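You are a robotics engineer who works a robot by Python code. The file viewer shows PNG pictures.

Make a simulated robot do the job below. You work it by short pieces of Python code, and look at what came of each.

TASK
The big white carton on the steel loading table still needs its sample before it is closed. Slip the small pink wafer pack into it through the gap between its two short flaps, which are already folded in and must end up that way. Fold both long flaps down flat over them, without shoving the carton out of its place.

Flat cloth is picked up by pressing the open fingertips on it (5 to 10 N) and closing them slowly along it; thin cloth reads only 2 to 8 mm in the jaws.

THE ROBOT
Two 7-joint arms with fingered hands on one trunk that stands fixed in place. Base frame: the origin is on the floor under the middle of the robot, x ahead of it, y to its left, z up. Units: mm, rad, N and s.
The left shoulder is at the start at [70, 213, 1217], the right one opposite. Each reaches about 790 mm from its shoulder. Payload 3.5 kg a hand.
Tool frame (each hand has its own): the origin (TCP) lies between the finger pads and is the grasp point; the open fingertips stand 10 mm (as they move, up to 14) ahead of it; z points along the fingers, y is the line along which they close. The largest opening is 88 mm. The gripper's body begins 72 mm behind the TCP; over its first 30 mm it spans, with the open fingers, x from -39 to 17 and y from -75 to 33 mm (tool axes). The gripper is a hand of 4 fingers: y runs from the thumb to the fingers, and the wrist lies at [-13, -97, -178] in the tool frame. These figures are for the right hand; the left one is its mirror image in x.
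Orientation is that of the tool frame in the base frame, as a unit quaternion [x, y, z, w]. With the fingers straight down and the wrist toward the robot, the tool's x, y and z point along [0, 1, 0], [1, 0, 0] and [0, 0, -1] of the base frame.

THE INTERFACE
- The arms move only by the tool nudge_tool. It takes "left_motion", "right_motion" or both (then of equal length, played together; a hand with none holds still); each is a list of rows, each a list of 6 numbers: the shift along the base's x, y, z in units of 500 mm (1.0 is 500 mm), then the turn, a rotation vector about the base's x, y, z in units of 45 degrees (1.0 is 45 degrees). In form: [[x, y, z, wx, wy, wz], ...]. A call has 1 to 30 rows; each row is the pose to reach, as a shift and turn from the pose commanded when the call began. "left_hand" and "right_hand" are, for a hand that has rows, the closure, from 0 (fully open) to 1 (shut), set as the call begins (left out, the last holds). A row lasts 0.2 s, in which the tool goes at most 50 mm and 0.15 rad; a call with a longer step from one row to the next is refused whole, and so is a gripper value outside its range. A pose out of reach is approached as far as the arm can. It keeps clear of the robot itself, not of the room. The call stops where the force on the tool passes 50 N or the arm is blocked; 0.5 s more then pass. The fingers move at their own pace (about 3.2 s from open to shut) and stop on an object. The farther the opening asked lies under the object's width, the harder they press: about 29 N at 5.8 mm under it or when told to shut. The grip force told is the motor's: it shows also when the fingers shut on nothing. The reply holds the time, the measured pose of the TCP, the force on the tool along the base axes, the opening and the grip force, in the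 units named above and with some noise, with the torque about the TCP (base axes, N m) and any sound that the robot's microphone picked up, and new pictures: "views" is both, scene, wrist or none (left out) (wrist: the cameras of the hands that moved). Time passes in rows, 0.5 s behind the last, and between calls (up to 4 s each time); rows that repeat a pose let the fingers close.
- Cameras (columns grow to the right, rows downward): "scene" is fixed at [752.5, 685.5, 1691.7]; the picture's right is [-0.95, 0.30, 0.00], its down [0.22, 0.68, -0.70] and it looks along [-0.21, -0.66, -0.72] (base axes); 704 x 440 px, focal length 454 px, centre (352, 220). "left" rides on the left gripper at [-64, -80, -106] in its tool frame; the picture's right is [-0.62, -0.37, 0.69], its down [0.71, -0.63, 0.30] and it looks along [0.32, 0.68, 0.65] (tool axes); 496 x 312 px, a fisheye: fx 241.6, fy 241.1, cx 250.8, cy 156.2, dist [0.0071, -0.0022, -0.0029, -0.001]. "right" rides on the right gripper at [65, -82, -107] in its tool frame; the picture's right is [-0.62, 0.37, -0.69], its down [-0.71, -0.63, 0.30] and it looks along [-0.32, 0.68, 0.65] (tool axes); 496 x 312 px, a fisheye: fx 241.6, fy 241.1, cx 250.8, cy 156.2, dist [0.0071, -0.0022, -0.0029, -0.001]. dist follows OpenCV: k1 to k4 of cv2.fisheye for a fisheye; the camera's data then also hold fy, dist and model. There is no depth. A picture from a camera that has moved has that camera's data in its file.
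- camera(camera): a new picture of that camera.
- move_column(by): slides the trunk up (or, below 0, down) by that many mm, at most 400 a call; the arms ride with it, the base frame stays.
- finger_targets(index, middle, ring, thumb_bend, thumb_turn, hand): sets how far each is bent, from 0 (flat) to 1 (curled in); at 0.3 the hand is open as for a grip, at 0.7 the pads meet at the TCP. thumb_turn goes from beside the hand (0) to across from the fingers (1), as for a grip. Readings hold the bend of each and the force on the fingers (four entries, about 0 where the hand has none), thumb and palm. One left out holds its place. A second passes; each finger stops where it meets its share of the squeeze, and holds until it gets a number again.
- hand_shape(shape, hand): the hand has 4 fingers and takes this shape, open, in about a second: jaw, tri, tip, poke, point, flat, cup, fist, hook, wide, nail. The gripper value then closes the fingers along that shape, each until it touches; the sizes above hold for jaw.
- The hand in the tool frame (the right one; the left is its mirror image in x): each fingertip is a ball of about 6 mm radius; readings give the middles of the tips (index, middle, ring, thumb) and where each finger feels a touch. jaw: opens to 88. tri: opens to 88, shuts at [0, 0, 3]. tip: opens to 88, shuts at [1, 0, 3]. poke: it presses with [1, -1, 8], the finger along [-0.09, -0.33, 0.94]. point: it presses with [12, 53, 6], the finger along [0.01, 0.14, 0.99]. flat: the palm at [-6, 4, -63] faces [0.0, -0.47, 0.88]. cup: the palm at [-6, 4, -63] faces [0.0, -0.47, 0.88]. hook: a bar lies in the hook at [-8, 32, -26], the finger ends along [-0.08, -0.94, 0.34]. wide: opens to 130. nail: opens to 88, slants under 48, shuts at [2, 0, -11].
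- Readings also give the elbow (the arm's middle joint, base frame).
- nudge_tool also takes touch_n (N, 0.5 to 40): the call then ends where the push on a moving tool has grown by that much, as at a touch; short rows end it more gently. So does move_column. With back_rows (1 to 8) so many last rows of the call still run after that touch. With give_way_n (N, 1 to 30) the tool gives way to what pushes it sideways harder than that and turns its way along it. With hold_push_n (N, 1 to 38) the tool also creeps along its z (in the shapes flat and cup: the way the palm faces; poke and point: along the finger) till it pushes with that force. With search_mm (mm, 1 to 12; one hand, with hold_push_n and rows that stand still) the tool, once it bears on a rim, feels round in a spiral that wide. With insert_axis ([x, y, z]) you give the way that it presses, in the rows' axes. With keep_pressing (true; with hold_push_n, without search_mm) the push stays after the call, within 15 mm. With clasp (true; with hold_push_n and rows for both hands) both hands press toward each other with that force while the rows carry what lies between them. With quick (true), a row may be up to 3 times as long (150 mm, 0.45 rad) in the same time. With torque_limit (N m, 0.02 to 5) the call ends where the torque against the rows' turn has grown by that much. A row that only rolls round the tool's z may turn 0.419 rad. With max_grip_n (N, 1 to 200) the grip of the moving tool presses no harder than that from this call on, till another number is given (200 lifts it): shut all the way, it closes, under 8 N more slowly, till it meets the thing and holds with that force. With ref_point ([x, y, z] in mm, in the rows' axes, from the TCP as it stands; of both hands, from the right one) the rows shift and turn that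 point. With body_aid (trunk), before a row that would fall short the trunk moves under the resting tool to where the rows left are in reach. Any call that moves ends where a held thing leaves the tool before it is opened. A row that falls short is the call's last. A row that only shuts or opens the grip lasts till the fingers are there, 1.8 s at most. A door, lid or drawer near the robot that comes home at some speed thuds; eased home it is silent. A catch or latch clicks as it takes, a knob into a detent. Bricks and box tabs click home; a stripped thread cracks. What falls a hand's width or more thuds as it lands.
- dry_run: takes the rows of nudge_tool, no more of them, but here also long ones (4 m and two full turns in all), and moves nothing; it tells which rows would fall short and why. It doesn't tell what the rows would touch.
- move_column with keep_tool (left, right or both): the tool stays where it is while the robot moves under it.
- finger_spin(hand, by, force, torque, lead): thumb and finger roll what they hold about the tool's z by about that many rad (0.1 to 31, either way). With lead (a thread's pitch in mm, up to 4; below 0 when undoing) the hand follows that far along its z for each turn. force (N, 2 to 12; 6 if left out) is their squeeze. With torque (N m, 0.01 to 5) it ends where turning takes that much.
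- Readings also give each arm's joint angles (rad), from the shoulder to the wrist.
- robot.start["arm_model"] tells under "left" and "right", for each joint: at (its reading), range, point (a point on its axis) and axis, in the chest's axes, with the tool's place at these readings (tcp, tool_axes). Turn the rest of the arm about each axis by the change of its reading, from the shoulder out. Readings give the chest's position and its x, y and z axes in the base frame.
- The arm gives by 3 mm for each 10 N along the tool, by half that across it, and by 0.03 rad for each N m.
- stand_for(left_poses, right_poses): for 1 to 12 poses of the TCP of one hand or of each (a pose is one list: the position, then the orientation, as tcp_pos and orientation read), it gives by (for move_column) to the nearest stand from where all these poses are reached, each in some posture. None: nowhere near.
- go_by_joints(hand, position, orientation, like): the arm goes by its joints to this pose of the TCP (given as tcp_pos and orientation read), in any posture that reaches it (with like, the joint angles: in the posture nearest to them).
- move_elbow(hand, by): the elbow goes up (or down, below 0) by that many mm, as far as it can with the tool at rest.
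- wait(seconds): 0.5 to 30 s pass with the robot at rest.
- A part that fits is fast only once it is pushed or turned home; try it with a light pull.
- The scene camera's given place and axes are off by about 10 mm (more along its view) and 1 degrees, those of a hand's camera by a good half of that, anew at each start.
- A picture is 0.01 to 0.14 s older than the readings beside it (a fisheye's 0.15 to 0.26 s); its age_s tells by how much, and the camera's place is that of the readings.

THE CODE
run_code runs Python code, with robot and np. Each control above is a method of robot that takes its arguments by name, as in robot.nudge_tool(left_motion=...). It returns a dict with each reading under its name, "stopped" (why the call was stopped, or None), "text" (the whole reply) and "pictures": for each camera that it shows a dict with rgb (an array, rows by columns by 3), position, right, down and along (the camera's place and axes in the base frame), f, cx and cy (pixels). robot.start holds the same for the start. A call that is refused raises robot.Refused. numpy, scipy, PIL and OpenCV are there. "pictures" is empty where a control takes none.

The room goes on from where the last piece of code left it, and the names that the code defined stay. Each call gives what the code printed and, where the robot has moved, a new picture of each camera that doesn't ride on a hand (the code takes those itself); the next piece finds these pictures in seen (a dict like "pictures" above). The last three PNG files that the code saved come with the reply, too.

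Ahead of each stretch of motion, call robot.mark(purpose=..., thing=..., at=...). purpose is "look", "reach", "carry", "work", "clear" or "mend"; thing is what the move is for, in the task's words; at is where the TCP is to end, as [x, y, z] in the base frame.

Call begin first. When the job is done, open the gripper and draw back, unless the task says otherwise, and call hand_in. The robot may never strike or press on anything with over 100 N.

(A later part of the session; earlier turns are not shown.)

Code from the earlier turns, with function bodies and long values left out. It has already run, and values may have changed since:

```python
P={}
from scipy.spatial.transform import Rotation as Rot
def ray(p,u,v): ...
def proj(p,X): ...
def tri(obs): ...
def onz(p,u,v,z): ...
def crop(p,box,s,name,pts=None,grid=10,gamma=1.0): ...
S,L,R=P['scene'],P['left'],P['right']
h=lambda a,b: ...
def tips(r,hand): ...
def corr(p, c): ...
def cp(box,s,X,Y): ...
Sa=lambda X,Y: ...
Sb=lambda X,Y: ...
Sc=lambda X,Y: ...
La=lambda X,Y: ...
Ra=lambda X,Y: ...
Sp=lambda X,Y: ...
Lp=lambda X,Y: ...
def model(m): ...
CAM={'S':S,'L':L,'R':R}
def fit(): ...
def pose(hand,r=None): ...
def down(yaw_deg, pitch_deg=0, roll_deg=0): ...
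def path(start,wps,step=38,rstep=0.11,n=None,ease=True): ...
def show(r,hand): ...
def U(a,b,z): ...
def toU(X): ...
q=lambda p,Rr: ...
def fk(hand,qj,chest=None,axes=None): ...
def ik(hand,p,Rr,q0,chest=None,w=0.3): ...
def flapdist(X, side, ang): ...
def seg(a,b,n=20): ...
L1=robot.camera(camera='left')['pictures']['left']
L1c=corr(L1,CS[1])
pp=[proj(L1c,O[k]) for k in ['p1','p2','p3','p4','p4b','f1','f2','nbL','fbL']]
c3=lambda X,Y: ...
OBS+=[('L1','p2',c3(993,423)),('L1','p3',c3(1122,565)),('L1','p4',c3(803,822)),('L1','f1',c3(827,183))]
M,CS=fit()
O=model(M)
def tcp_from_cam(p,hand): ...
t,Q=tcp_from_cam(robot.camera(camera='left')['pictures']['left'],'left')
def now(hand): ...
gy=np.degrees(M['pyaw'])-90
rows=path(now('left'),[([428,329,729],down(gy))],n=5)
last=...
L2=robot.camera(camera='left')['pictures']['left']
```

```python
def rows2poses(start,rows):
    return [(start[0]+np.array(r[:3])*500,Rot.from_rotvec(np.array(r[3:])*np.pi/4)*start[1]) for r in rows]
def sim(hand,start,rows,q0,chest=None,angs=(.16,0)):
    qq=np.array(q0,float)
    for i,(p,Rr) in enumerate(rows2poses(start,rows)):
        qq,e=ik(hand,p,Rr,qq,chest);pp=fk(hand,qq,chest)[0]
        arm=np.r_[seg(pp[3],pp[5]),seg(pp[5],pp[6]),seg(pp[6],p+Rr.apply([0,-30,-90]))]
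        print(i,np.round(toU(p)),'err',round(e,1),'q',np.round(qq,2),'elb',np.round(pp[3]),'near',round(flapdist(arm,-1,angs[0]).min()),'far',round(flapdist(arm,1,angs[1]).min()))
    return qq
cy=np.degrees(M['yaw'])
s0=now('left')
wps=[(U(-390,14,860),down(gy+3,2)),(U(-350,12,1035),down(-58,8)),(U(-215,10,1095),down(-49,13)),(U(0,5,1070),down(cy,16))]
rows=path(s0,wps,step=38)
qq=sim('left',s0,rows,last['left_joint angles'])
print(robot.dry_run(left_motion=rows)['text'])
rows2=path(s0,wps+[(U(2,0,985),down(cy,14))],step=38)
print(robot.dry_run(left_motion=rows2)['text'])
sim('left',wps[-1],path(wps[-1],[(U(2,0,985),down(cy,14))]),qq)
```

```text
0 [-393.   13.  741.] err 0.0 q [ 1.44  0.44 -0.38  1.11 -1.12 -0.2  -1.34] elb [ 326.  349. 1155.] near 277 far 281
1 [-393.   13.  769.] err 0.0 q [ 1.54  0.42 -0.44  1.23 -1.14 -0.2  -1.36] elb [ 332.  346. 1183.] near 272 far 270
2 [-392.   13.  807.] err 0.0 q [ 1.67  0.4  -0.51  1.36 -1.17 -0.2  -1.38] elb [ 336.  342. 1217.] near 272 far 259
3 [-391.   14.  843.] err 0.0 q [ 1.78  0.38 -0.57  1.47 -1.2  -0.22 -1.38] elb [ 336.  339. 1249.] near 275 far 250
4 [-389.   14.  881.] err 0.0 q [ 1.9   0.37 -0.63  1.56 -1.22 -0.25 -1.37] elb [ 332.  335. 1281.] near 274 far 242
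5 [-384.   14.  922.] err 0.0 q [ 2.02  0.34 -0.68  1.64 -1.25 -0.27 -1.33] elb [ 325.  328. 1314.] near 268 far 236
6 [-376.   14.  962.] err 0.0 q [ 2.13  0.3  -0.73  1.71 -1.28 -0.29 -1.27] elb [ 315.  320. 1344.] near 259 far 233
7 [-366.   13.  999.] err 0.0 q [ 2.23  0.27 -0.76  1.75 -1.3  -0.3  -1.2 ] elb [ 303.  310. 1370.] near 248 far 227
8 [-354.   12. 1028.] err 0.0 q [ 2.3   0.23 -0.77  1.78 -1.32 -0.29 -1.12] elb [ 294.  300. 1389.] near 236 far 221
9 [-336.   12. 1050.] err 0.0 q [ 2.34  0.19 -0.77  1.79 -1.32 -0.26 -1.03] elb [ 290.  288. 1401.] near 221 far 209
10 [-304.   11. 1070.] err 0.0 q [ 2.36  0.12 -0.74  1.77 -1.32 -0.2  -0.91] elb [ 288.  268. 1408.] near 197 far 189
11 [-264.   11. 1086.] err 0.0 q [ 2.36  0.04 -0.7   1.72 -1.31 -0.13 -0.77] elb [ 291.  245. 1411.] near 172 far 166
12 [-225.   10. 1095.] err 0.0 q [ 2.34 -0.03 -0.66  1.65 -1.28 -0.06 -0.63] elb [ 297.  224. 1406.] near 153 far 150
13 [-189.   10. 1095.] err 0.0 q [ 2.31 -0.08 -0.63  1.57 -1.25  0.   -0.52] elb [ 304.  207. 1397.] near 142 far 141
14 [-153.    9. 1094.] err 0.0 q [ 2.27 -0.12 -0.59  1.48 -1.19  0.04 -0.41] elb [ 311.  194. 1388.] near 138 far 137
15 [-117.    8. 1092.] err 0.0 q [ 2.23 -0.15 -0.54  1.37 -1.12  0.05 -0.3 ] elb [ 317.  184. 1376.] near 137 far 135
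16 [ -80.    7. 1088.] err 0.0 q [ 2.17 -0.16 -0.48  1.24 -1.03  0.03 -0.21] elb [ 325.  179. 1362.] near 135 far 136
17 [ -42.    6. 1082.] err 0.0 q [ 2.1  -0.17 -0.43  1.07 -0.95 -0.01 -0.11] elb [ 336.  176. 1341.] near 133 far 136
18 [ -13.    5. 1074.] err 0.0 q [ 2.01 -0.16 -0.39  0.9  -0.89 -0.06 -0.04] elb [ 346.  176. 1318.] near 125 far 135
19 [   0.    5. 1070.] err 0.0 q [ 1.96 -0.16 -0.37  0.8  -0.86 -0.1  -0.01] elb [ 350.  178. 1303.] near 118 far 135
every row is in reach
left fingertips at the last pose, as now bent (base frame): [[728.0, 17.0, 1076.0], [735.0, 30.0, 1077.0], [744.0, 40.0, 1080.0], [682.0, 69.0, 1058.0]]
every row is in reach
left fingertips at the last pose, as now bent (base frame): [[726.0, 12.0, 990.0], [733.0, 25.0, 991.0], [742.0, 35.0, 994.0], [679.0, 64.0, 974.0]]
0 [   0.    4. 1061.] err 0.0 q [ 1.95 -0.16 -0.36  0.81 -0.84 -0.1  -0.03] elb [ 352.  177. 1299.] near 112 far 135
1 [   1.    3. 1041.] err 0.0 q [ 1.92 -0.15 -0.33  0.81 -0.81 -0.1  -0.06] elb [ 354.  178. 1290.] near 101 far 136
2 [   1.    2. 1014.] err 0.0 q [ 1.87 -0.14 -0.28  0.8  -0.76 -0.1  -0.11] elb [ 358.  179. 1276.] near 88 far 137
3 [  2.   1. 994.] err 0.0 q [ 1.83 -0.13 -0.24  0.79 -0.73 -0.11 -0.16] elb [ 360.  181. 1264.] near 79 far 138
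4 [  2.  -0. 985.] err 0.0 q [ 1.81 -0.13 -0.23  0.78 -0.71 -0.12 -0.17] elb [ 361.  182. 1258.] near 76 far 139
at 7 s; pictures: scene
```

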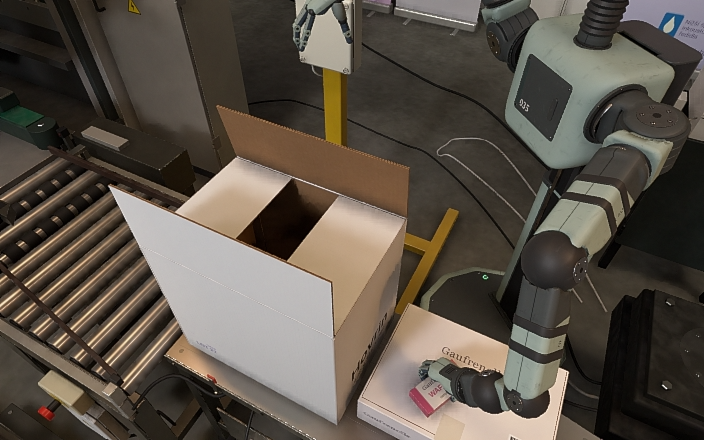

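```python
robot.mark(purpose='carry',thing='small pink wafer pack',at=U(2,0,985).round().tolist())
last=robot.nudge_tool(left_motion=rows); show(last,'left')
L3=robot.camera(camera='left')['pictures']['left'];L3c=corr(L3,CS[1])
print(toU(now('left')[0]))
crop(L3,(0,0,496,312),3,'a.png',pts=[proj(L3c,O[k]) for k in ['gnL','gnR','gfL','gfR','nhR','fhR','ntR','ftR']]+[proj(L3c,x) for x in np.r_[seg(O['gnL'],O['gfL'],10),seg(O['gnR'],O['gfR'],10)]],gamma=.7)
```

```text
t 12.2 stopped None
  tcp_pos [704.3, 49.1, 1071.5]
  orientation [0.914, 0.379, 0.057, 0.13]
  wrist_force [0.5, 0.4, -1.1]
  wrist_torque [0.01, 0.0, -0.01]
  grip_width 60.2
  grasp_force 8.9
  finger forces [0.0, 4.3, 1.9, 0.0, 6.6, 0.0]
  fingertips [[-5.7, 38.9, 5.0], [10.1, 36.1, 2.9], [22.6, 35.9, -0.7], [-0.3, -31.3, 3.2]]
  joint angles [2.032, -0.059, -0.086, 0.935, -0.679, -0.213, -0.267]
  elbow [347.0, 197.1, 1322.9]
  chest [5.4, -0.6, 1217.6]
  > left joints allow a turn about the tool's z of: [0.349, -1.222]
[   0.525    5.991 1071.561]
at 12 s; pictures: scene, a.png
```

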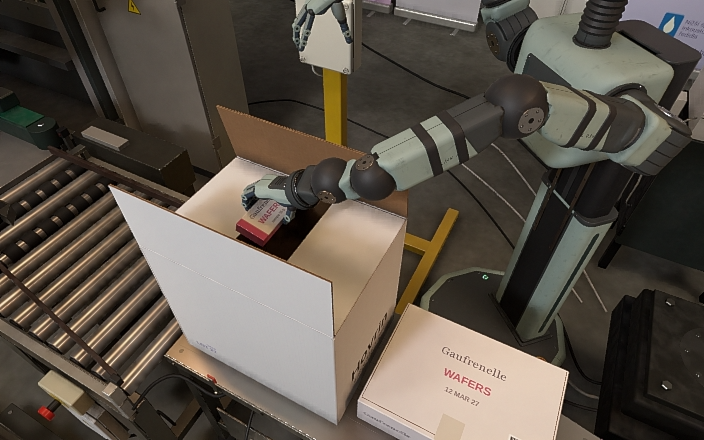

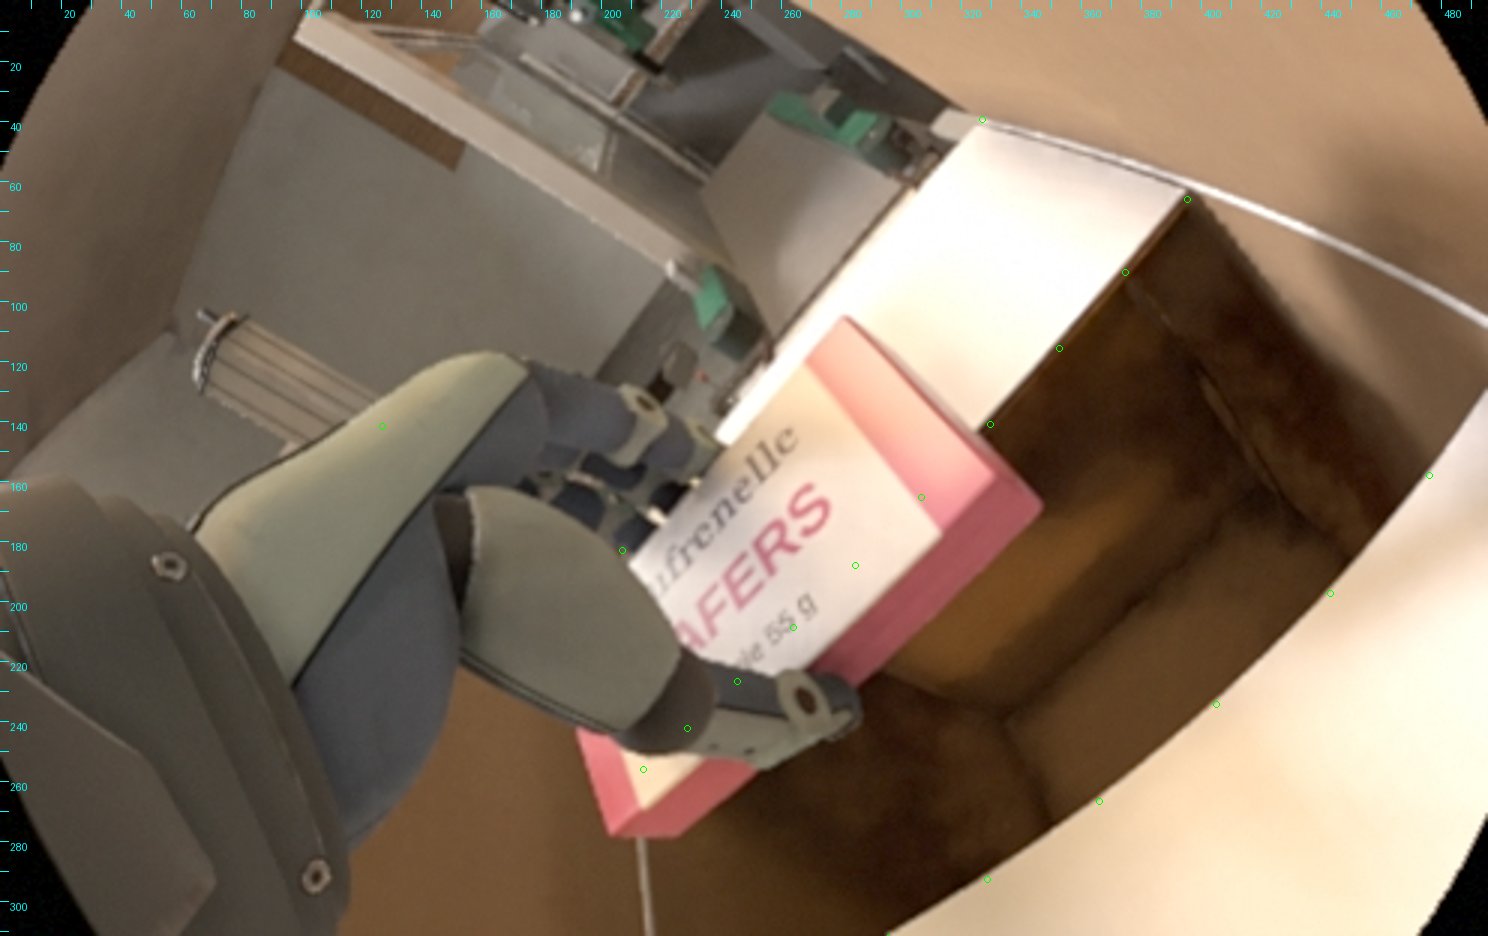

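```python
def onplane(p,u,v,p0,n):
    o,d=ray(p,u,v);return o+d*((p0-o)@n)/(d@n)
uu=U(1,0,0)-U(0,0,0);vv=U(0,1,0)-U(0,0,0)
for px in [(1005,718),(1283,505),(1140,605)]: print('floor',toU(onplane(L3c,*c3(*px),U(M['Lx']/2-4,0,0),uu)))
Sc_=corr(S,CS[0]);t,Q=pose('right',robot.start)
ca=lambda X,Y:cp((280,0),5,X,Y)
for nm,px,xo in [('th',(360,205),0),('th',(352,165),0),('th',(335,110),0),('th',(328,60),0),('th',(315,15),0),('ix',(100,230),5),('ix',(113,165),6),('ix',(138,75),8),('md',(68,190),-12),('md',(62,125),-22),('md',(115,30),-25)]:
    print(nm,Q.inv().apply(onplane(Sc_,*ca(*px),t+Q.apply([xo,0,0]),Q.apply([1,0,0]))-t))
t,Q=now('left')
for nm,px,xo in [('thjoint',(806,698),-9),('thout',(770,765),0),('thout',(700,755),0),('thbase',(650,750),0),('thb',(540,712),0),('thb',(460,660),0),('palm',(430,760),0),('palm',(350,850),0),('wr',(345,930),0),('ixj1',(648,403),-14),('ixj2',(703,432),-12),('kn',(500,352),-8)]:
    print(nm,Q.inv().apply(onplane(L3c,*c3(*px),t+Q.apply([xo,0,0]),Q.apply([1,0,0]))-t))
crop(seen['scene'],(225,120,425,270),6,'a.png')
ch=last['chest position']
for (u0,v0,z0,pit) in [(2,0,985,14),(2,0,975,12),(2,-5,970,10),(2,-10,965,8),(2,5,975,12),(2,10,975,14)]:
    rr=path((t,Q),[(U(u0,v0,z0),down(cy,pit))],n=4)
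    print(robot.dry_run(left_motion=rr)['text'].split('\n')[0]);sim('left',(t,Q),rr[-1:],last['left_joint angles'],ch)
```

```text
floor [211.59  145.152 633.399]
floor [ 211.59  -155.466  568.05 ]
floor [211.59   -5.809 624.759]
th [ -0.    -56.842   2.925]
th [ -0.    -53.417 -13.844]
th [ -0.    -46.414 -36.44 ]
th [ -0.    -43.665 -55.84 ]
th [  0.    -38.628 -73.045]
ix [ 5.    50.998 -3.524]
ix [  6.     44.142 -28.745]
ix [  8.     32.575 -62.043]
md [-12.     59.186 -13.078]
md [-22.     57.503 -34.19 ]
md [-25.     33.406 -66.153]
thjoint [ -9.    -38.635 -16.998]
thout [  0.    -46.874 -22.519]
thout [  0.    -45.246 -37.581]
thbase [ -0.    -44.805 -47.249]
thb [  0.    -40.025 -64.596]
thb [  0.    -33.318 -75.606]
palm [  0.    -49.379 -82.035]
palm [  0.    -61.672 -93.091]
wr [  0.    -70.487 -94.811]
ixj1 [-14.     36.192 -28.673]
ixj2 [-12.     38.25   -9.192]
kn [ -8.     42.535 -62.949]
every row is in reach
0 [  2.  -0. 985.] err 0.0 q [ 1.84 -0.04  0.02  0.87 -0.55 -0.2  -0.4 ] elb [ 364.  199. 1269.] near 85 far 139
every row is in reach
0 [  2.  -0. 975.] err 0.0 q [ 1.81 -0.04  0.05  0.83 -0.52 -0.25 -0.41] elb [ 365.  198. 1260.] near 81 far 139
every row is in reach
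0 [  2.  -5. 970.] err 0.0 q [ 1.81 -0.06  0.05  0.82 -0.49 -0.28 -0.41] elb [ 365.  193. 1259.] near 76 far 144
every row is in reach
0 [  2. -10. 965.] err 0.0 q [ 1.8  -0.08  0.04  0.81 -0.48 -0.31 -0.39] elb [ 365.  188. 1258.] near 71 far 149
every row is in reach
0 [  2.   5. 975.] err 0.0 q [ 1.8  -0.04  0.05  0.79 -0.52 -0.27 -0.41] elb [ 366.  200. 1255.] near 83 far 134
every row is in reach
0 [  2.  10. 975.] err 0.0 q [ 1.78 -0.02  0.04  0.78 -0.55 -0.24 -0.41] elb [ 367.  205. 1251.] near 87 far 129
at 12 s; pictures: scene, a.png
```

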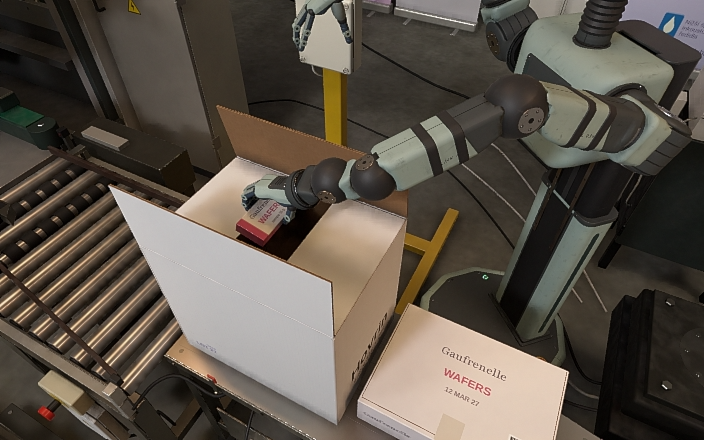

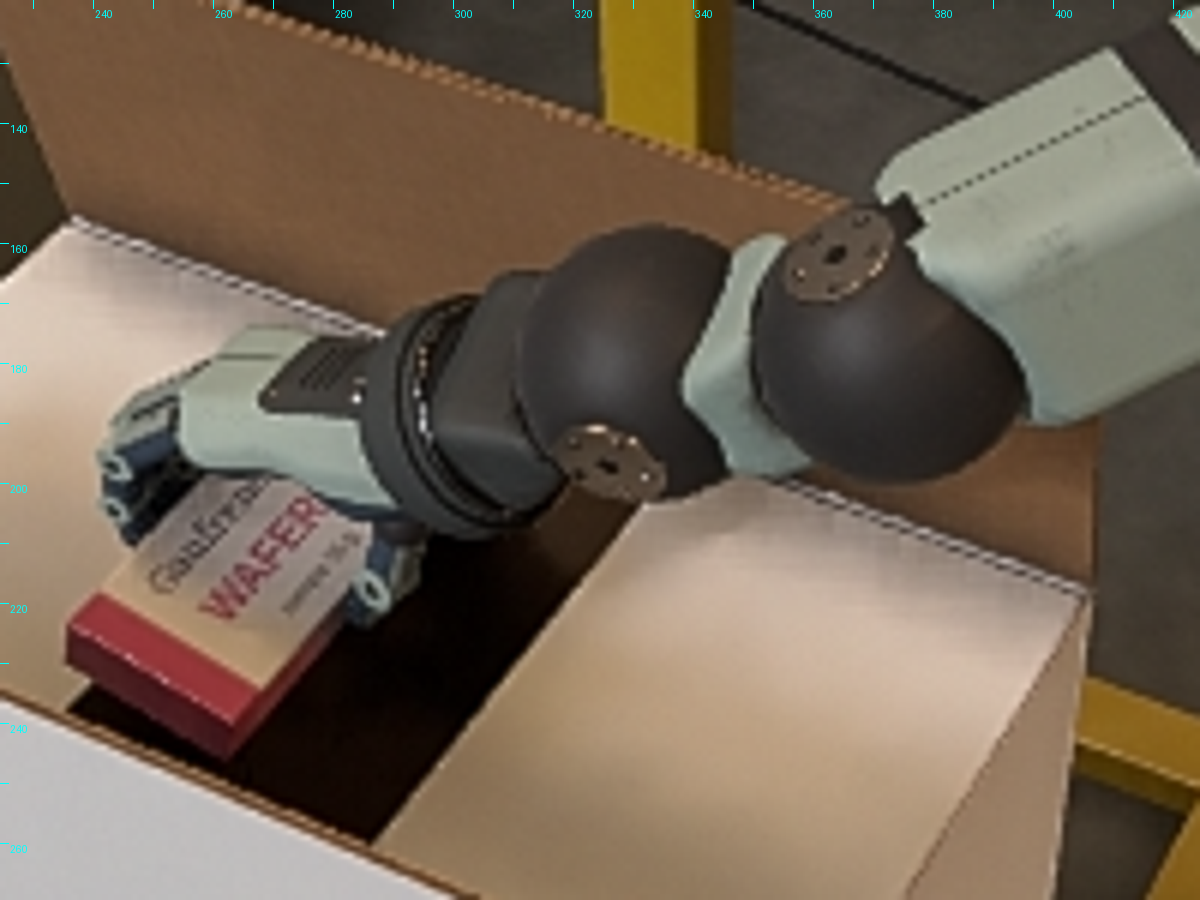

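```python
robot.mark(purpose='carry',thing='small pink wafer pack',at=U(3,0,970).round().tolist())
s0=now('left')
rows=path(s0,[(U(2,3,1025),down(cy,11)),(U(3,0,970),down(cy,10))],n=7)
print(robot.dry_run(left_motion=rows)['text'])
last=robot.nudge_tool(left_motion=rows); show(last,'left')
L4=robot.camera(camera='left')['pictures']['left'];L4c=corr(L4,CS[1])
print(toU(now('left')[0]))
crop(L4,(0,0,496,312),3,'a.png',pts=[proj(L4c,O[k]) for k in ['gnL','gnR','gfL','gfR','nhR','fhR','ntR','ftR']]+[proj(L4c,x) for x in np.r_[seg(O['gnL'],O['gfL'],10),seg(O['gnR'],O['gfR'],10)]],gamma=.7)
crop(robot.camera(camera='scene')['pictures']['scene'],(205,130,445,310),5,'b.png')
```

```text
every row is in reach
left fingertips at the last pose, as now bent (base frame): [[725.0, 12.0, 970.0], [733.0, 25.0, 971.0], [742.0, 34.0, 974.0], [679.0, 65.0, 960.0]]
t 14.0 stopped None
  tcp_pos [700.8, 43.0, 966.6]
  orientation [0.921, 0.38, 0.038, 0.078]
  wrist_force [0.0, 0.2, -0.1]
  wrist_torque [0.02, -0.01, -0.01]
  grip_width 59.6
  grasp_force 8.6
  finger forces [0.2, 4.6, 1.8, 0.1, 6.5, 0.0]
  fingertips [[-5.7, 38.9, 5.0], [9.7, 37.0, 3.3], [22.6, 35.9, -0.7], [-0.3, -31.3, 3.2]]
  joint angles [1.794, -0.098, -0.091, 0.777, -0.595, -0.237, -0.293]
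  elbow [366.0, 187.2, 1254.3]
  chest [5.5, -0.8, 1217.6]
  > left joints allow a turn about the tool's z of: [0.175, -1.222]
[  3.193  -2.246 965.954]
at 14 s; pictures: scene, a.png, b.png
```

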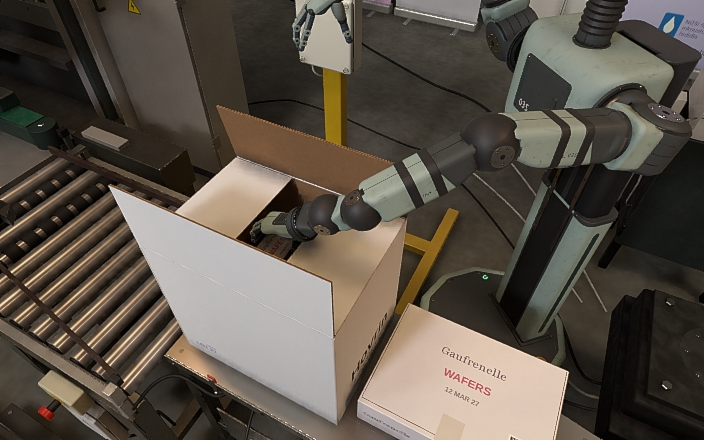

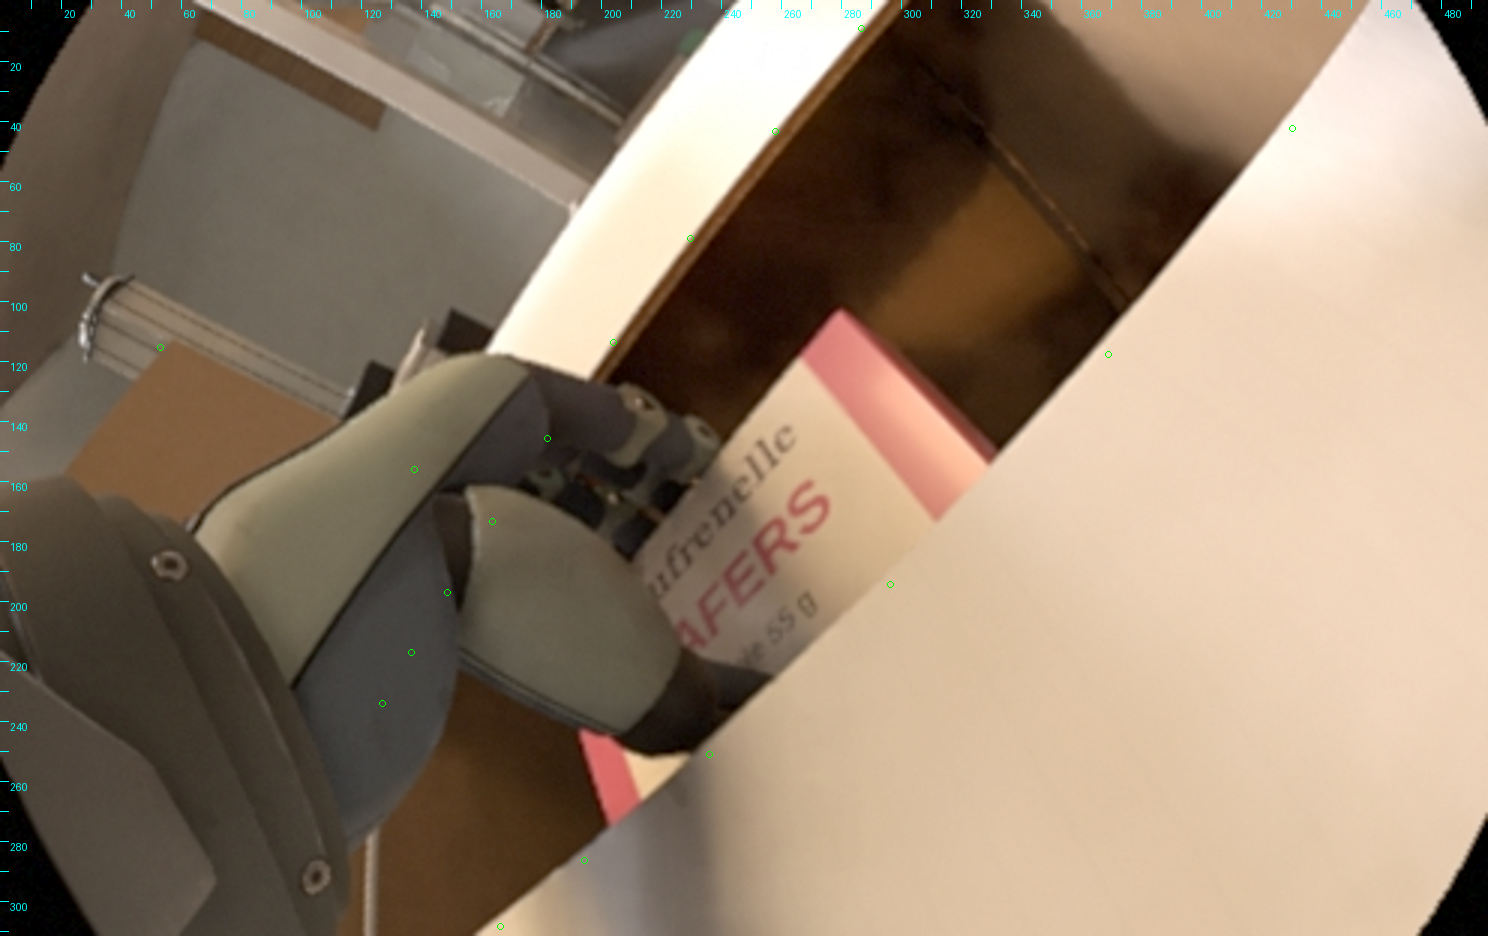

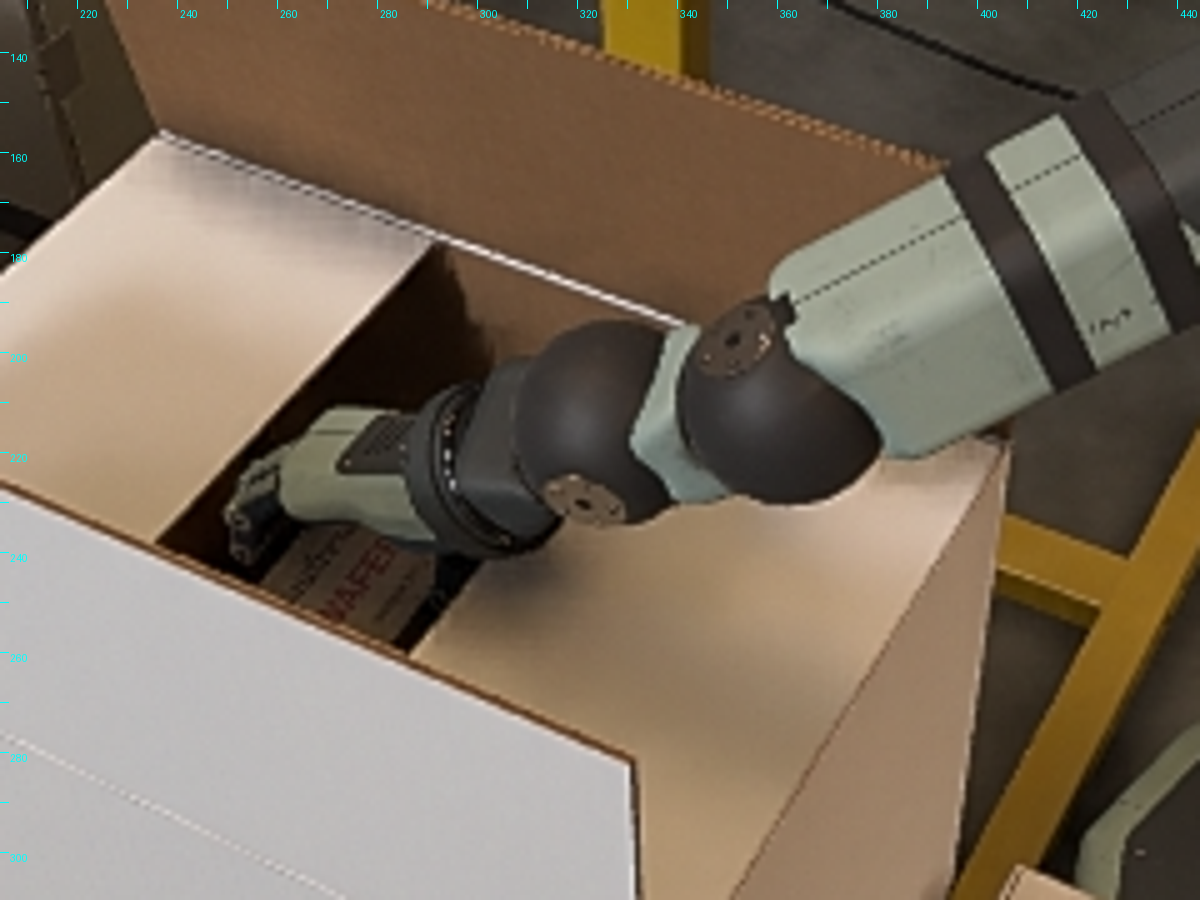

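```python
robot.mark(purpose='clear',thing='small pink wafer pack',at=[701,43,967])
last=robot.nudge_tool(left_motion=[[0]*6],left_hand=0.2); show(last,'left')
L5=robot.camera(camera='left')['pictures']['left']
crop(L5,(0,0,496,312),2,'a.png',gamma=.7)
```

```text
t 15.5 stopped None
  tcp_pos [700.9, 43.4, 967.1]
  orientation [0.921, 0.38, 0.038, 0.078]
  wrist_force [-0.3, 0.3, -0.4]
  wrist_torque [0.0, 0.0, -0.01]
  grip_width 72.3
  grasp_force 0.0
  finger forces [0.0, 0.0, 0.0, 0.1, 0.0, 0.0]
  fingertips [[-4.3, 43.3, 3.5], [8.3, 42.0, 2.4], [23.4, 42.0, -0.4], [0.3, -41.3, 2.1]]
  joint angles [1.794, -0.098, -0.091, 0.777, -0.595, -0.237, -0.291]
  elbow [364.3, 186.8, 1259.3]
  chest [5.4, -0.7, 1217.6]
  > left joints allow a turn about the tool's z of: [0.175, -1.222]
  > heard: thud
at 16 s; pictures: scene, a.png
```

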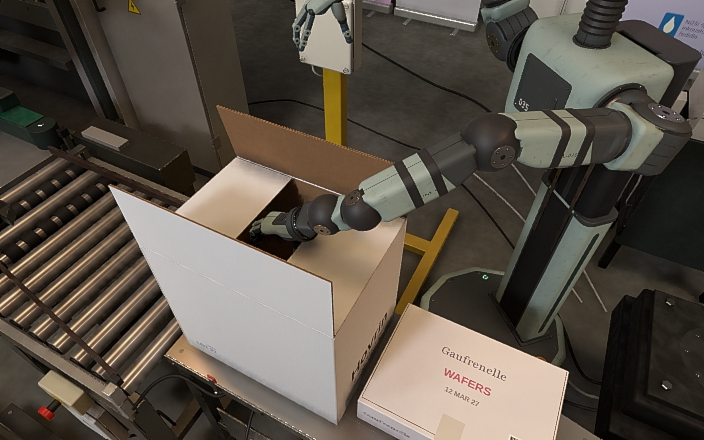

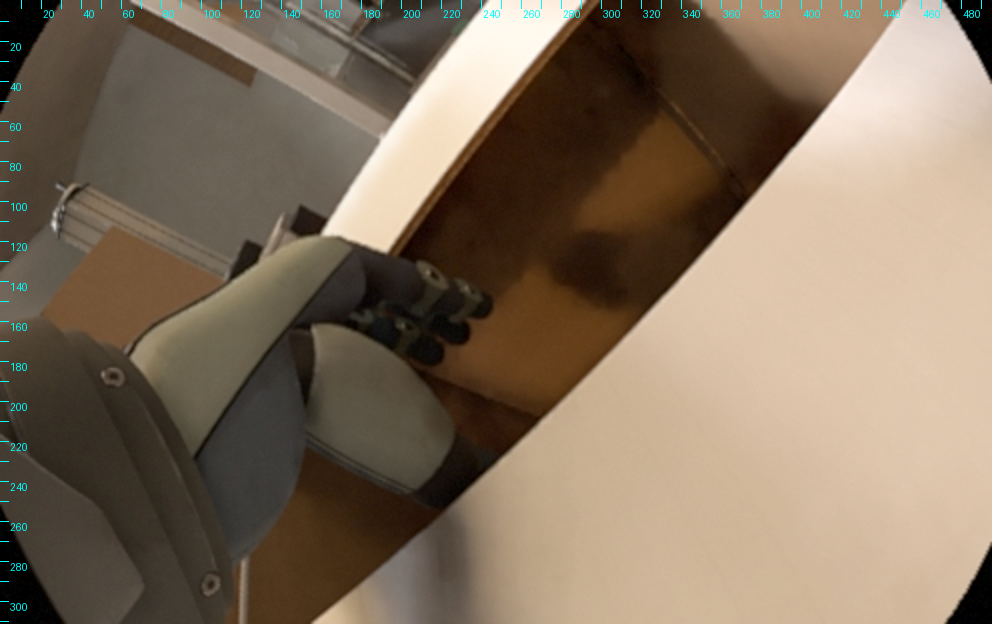

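```python
def arcpt(side,u0,th,rho,off):
    th=np.radians(th);hv=side*(M['W']/2-2)
    return U(u0,hv+side*(-rho*np.sin(th)+off*np.cos(th)),M['zt']+rho*np.cos(th)+off*np.sin(th))
s0=now('left');ch=last['chest position']
w1=[(U(3,0,1040),down(cy,11)),(U(-15,8,1110),down(-42,14))]
rowsA=path(s0,w1,n=6)
w2=[(U(-60,70,1200),down(-30,18)),(U(-95,170,1205),down(-20,22)),(U(-105,192,1140),down(-18,22))]
rowsB=path(w1[-1],w2)
rowsAB=path(s0,w1+w2)
print(robot.dry_run(left_motion=rowsAB)['text'])
qq=sim('left',s0,rowsAB,last['left_joint angles'],ch)
w3=[(arcpt(1,-105,th,128,14),down(-18-th/90*4,22-th/90*8)) for th in (5,20,35,50,65,80,90)]
sim('left',w2[-1],path(w2[-1],w3),qq,ch)
print(robot.dry_run(left_motion=path(s0,w1+w2+w3,n=30))['text'])
```

```text
every row is in reach
left fingertips at the last pose, as now bent (base frame): [[798.0, 239.0, 1154.0], [800.0, 253.0, 1154.0], [805.0, 267.0, 1157.0], [725.0, 268.0, 1124.0]]
0 [  3.  -1. 979.] err 0.0 q [ 1.81 -0.1  -0.08  0.77 -0.6  -0.26 -0.28] elb [ 365.  186. 1258.] near 76 far 140
1 [   4.   -1. 1006.] err 0.0 q [ 1.86 -0.11 -0.14  0.78 -0.65 -0.26 -0.21] elb [ 362.  183. 1275.] near 88 far 140
2 [   3.    0. 1042.] err 0.0 q [ 1.93 -0.13 -0.21  0.79 -0.73 -0.26 -0.12] elb [ 357.  180. 1294.] near 106 far 139
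3 [  -5.    2. 1078.] err 0.0 q [ 2.01 -0.17 -0.36  0.84 -0.84 -0.17  0.01] elb [ 349.  171. 1317.] near 127 far 142
4 [ -15.    8. 1111.] err 0.0 q [ 2.09 -0.2  -0.46  0.91 -0.92 -0.1   0.08] elb [ 339.  166. 1339.] near 136 far 148
5 [ -27.   22. 1146.] err 0.0 q [ 2.15 -0.2  -0.53  0.93 -0.96 -0.08  0.15] elb [ 331.  167. 1356.] near 157 far 149
6 [ -41.   42. 1179.] err 0.0 q [ 2.2  -0.19 -0.58  0.93 -0.98 -0.08  0.22] elb [ 324.  173. 1370.] near 186 far 152
7 [ -56.   64. 1199.] err 0.0 q [ 2.23 -0.16 -0.62  0.94 -0.97 -0.08  0.25] elb [ 320.  181. 1378.] near 212 far 151
8 [ -71.   94. 1202.] err 0.0 q [ 2.22 -0.12 -0.63  0.93 -0.93 -0.07  0.26] elb [ 322.  195. 1377.] near 227 far 137
9 [ -84.  134. 1204.] err 0.0 q [ 2.17 -0.03 -0.61  0.83 -0.88 -0.11  0.27] elb [ 329.  220. 1366.] near 236 far 122
10 [ -94.  167. 1205.] err 0.0 q [ 2.12  0.06 -0.56  0.69 -0.83 -0.17  0.28] elb [ 336.  246. 1350.] near 243 far 115
11 [-100.  183. 1189.] err 0.0 q [ 2.08  0.09 -0.54  0.66 -0.8  -0.18  0.26] elb [ 340.  255. 1338.] near 240 far 99
12 [-104.  190. 1157.] err 0.0 q [ 2.04  0.1  -0.52  0.71 -0.76 -0.12  0.2 ] elb [ 344.  256. 1328.] near 229 far 68
13 [-105.  192. 1140.] err 0.0 q [ 2.02  0.1  -0.51  0.74 -0.74 -0.09  0.17] elb [ 346.  255. 1323.] near 224 far 52
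0 [-105.  181. 1139.] err 0.0 q [ 2.07  0.06 -0.5   0.85 -0.73 -0.06  0.13] elb [ 342.  245. 1337.] near 222 far 49
1 [-105.  157. 1137.] err 0.0 q [ 2.15  0.   -0.49  1.04 -0.7   0.    0.08] elb [ 333.  226. 1359.] near 216 far 52
2 [-105.  126. 1134.] err 0.0 q [ 2.24 -0.06 -0.45  1.22 -0.68  0.04  0.02] elb [ 320.  207. 1380.] near 205 far 69
3 [-105.   96. 1124.] err 0.0 q [ 2.3  -0.1  -0.39  1.36 -0.63  0.07 -0.03] elb [ 310.  194. 1395.] near 189 far 89
4 [-105.   69. 1107.] err 0.0 q [ 2.34 -0.12 -0.33  1.47 -0.58  0.11 -0.08] elb [ 303.  185. 1402.] near 167 far 108
5 [-105.   47. 1083.] err 0.0 q [ 2.34 -0.14 -0.27  1.55 -0.54  0.15 -0.11] elb [ 303.  179. 1401.] near 142 far 127
6 [-105.   32. 1056.] err 0.0 q [ 2.31 -0.15 -0.23  1.59 -0.51  0.19 -0.14] elb [ 308.  175. 1394.] near 120 far 141
7 [-105.   25. 1033.] err 0.0 q [ 2.27 -0.15 -0.21  1.6  -0.49  0.22 -0.16] elb [ 315.  175. 1384.] near 108 far 146
8 [-105.   23. 1022.] err 0.0 q [ 2.24 -0.15 -0.21  1.59 -0.48  0.23 -0.17] elb [ 319.  175. 1378.] near 103 far 148
every row is in reach
left fingertips at the last pose, as now bent (base frame): [[679.0, 116.0, 1030.0], [683.0, 130.0, 1030.0], [689.0, 144.0, 1034.0], [605.0, 152.0, 1012.0]]
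at 16 s; pictures: scene
```

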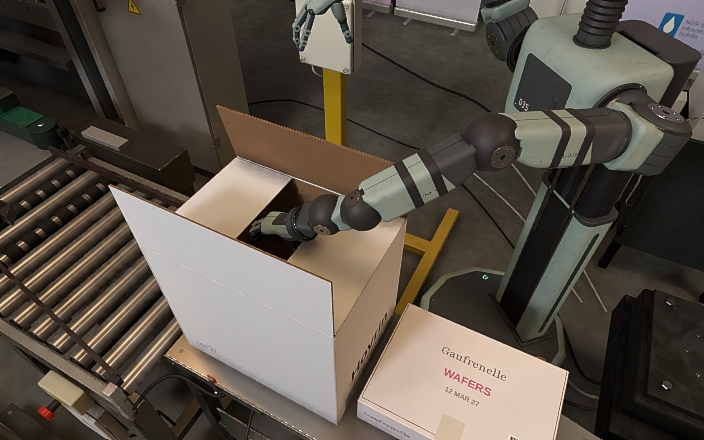

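```python
w2=[(U(-60,70,1200),down(-30,18)),(U(-95,172,1205),down(-20,22)),(U(-105,196,1142),down(-18,22))]
robot.mark(purpose='reach',thing='far long flap',at=w2[-1][0].round().tolist())
s0=now('left')
rows=path(s0,w1+w2,n=16)
last=robot.nudge_tool(left_motion=rows,left_hand=1.0); show(last,'left')
def look(hand,name='a.png',s=3,extra=[]):
    p=robot.camera(camera=hand)['pictures'][hand];pc=corr(p,CS[{'scene':0,'left':1,'right':2}[hand]])
    X=[O[k] for k in ['gnL','gnR','gfL','gfR','nhR','fhR','nhL','fhL','ntR','ftR','ntL','ftL','fbL','fbR','nbL','nbR']]+list(extra)
    crop(p,(0,0,496,312) if hand!='scene' else (90,60,490,440),s,name,pts=[proj(pc,x) for x in X],gamma=.85)
    return p,pc
L6,L6c=look('left');S6,S6c=look('scene','b.png')
print(toU(now('left')[0]))
```

```text
t 19.8 stopped None
  tcp_pos [763.1, 258.1, 1142.9]
  orientation [0.795, 0.576, 0.11, 0.155]
  wrist_force [0.1, 0.7, 0.0]
  wrist_torque [-0.01, 0.03, 0.01]
  grip_width 0.0
  grasp_force 3.0
  finger forces [0.0, 0.0, 0.1, 0.1, 0.1, 0.1]
  fingertips [[-5.4, 1.6, 2.7], [9.0, 2.5, 2.8], [23.2, 4.1, 0.9], [1.0, -6.0, 3.9]]
  joint angles [2.08, 0.215, -0.159, 0.803, -0.531, -0.262, -0.138]
  elbow [334.3, 278.6, 1333.0]
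  chest [3.6, -0.1, 1217.0]
  > left joints allow a turn about the tool's z of: [0.175, -1.396]
[-108.3    197.531 1141.424]
at 22 s; pictures: scene, a.png, b.png
```

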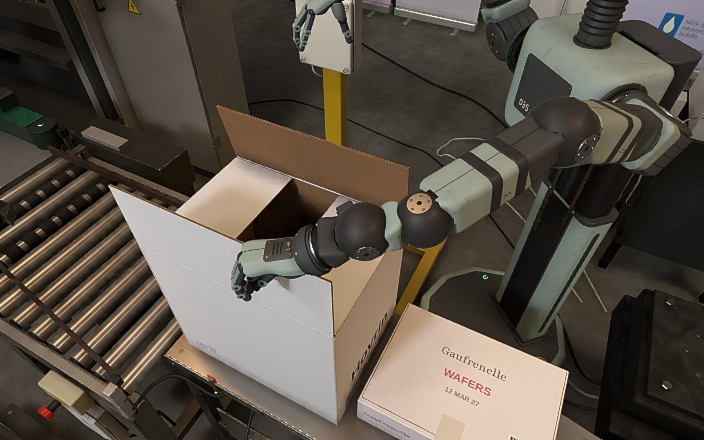

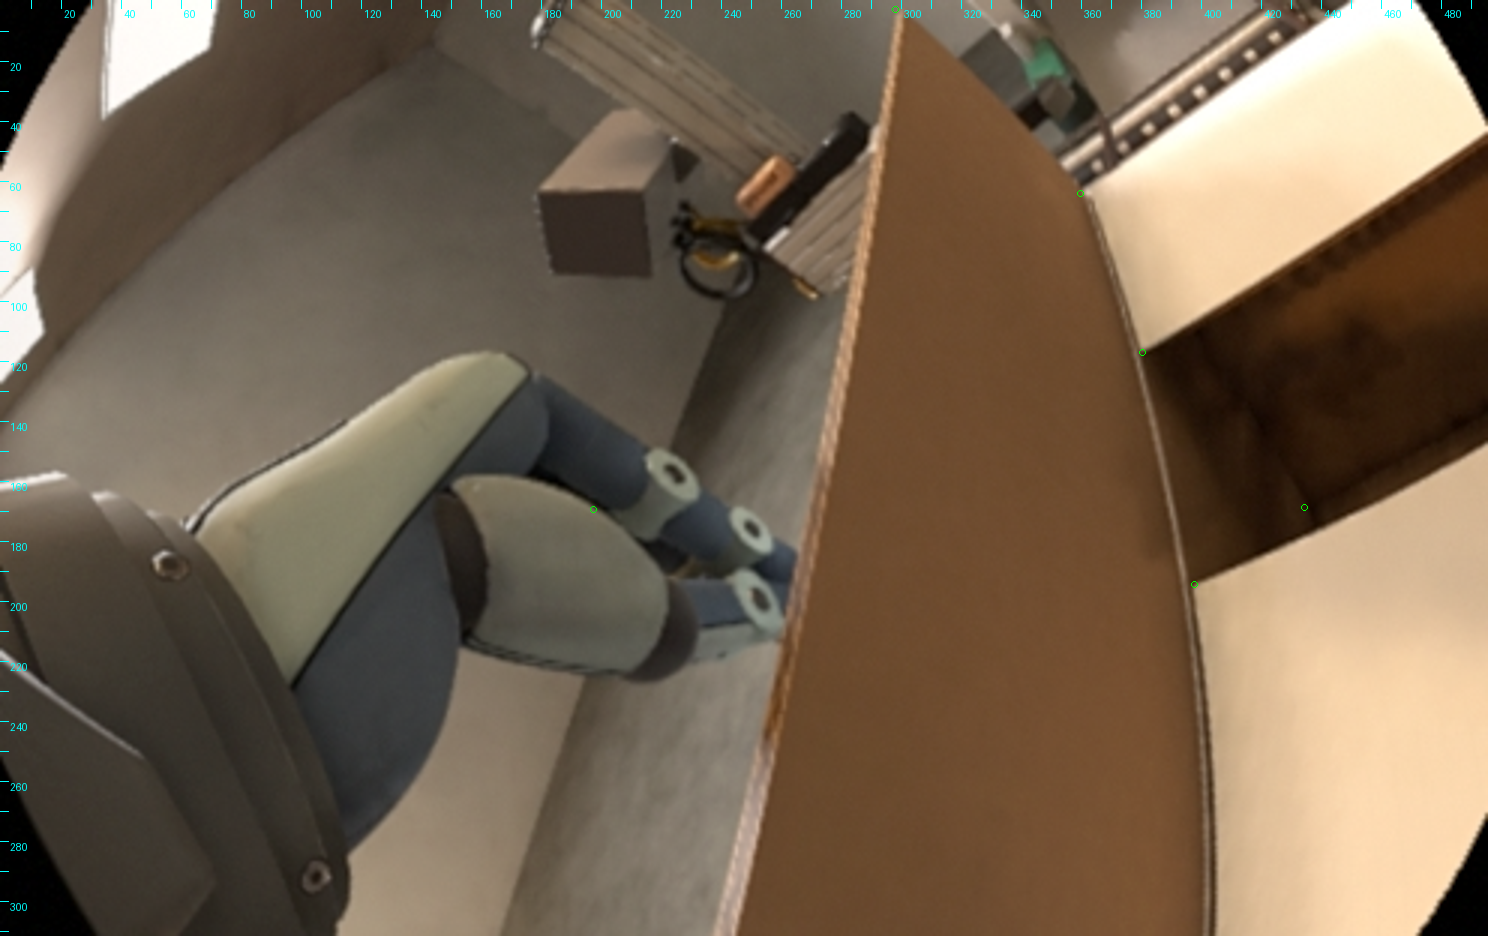

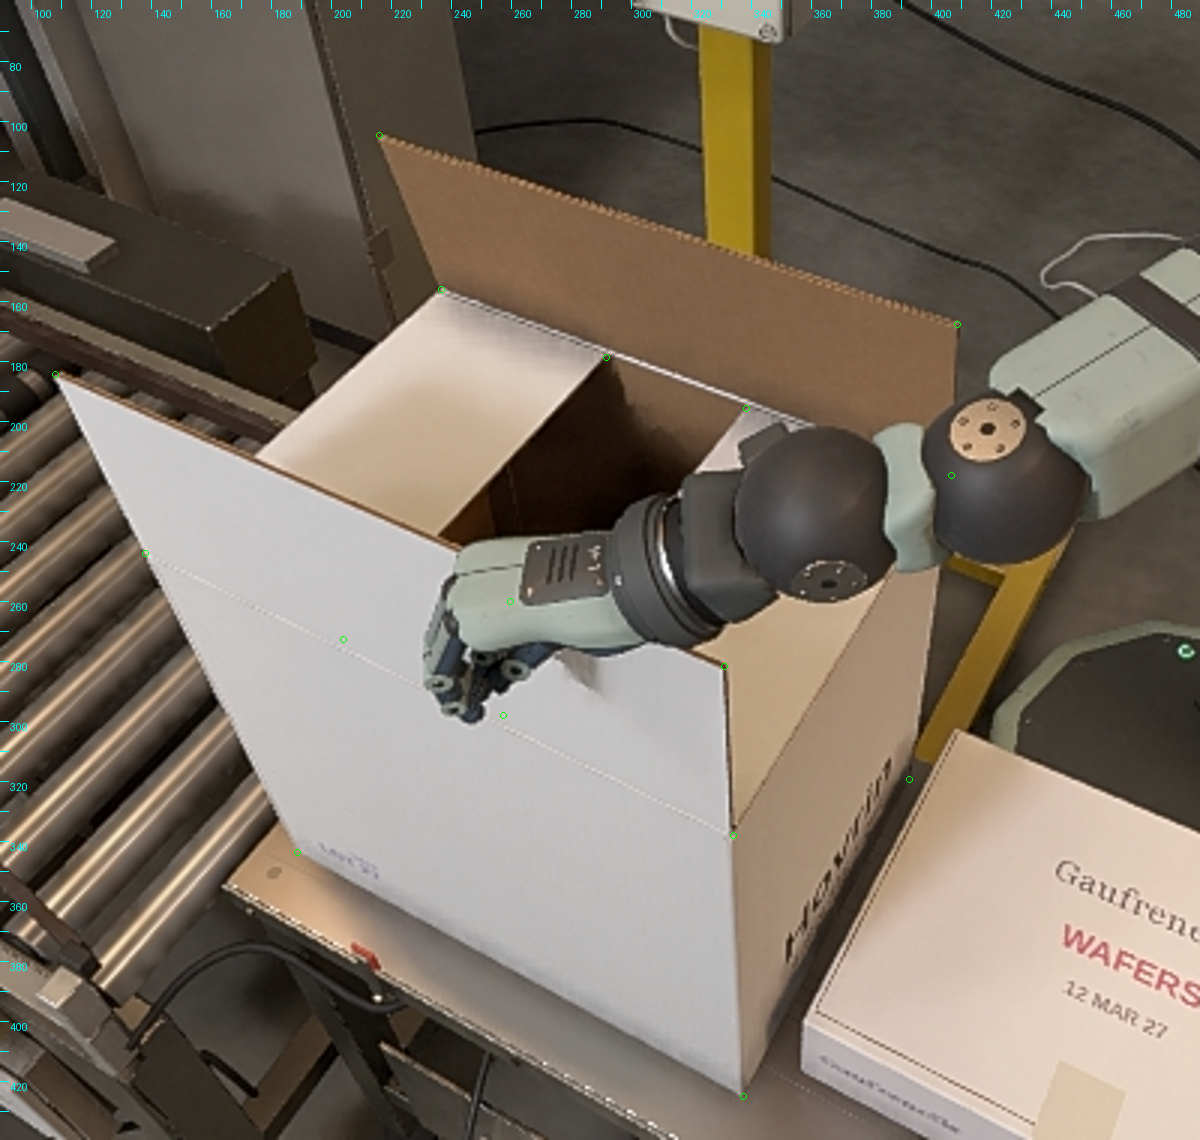

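```python
def farpose(th,rho=130,off=14): return (arcpt(1,-105,th,rho,off),down(-18-th/90*4,22-th/90*10))
robot.mark(purpose='work',thing='far long flap',at=farpose(90)[0].round().tolist())
rows=path(now('left'),[farpose(t_) for t_ in (3,15,30)],n=9,ease=False)
last=robot.nudge_tool(left_motion=rows); show(last,'left')
def flapcorners(side,th): return [arcpt(side,s*(M['Lx']/2-1),th,M['fl'],0) for s in (-1,1)]
ex=flapcorners(1,30)+flapcorners(1,40)
L7,L7c=look('left',extra=ex,s=2);S7,S7c=look('scene','b.png',extra=ex)
print(toU(now('left')[0]))
```

```text
t 24.9 stopped None
  tcp_pos [695.7, 188.8, 1128.8]
  orientation [0.803, 0.573, 0.096, 0.132]
  wrist_force [0.3, 0.0, 0.6]
  wrist_torque [0.01, 0.01, 0.02]
  grip_width 0.0
  grasp_force 3.2
  finger forces [0.0, 0.0, 0.0, 0.0, 0.0, 0.0]
  fingertips [[-4.7, 2.9, 2.8], [9.0, 2.5, 2.8], [23.2, 4.1, 0.9], [-0.3, -4.4, 2.6]]
  joint angles [2.346, 0.0, -0.229, 1.36, -0.496, -0.014, -0.14]
  elbow [298.5, 219.0, 1404.3]
  chest [4.0, 0.1, 1215.8]
  > left joints allow a turn about the tool's z of: [0.873, -1.92]
[-103.416   98.861 1128.803]
at 26 s; pictures: scene, a.png, b.png
```

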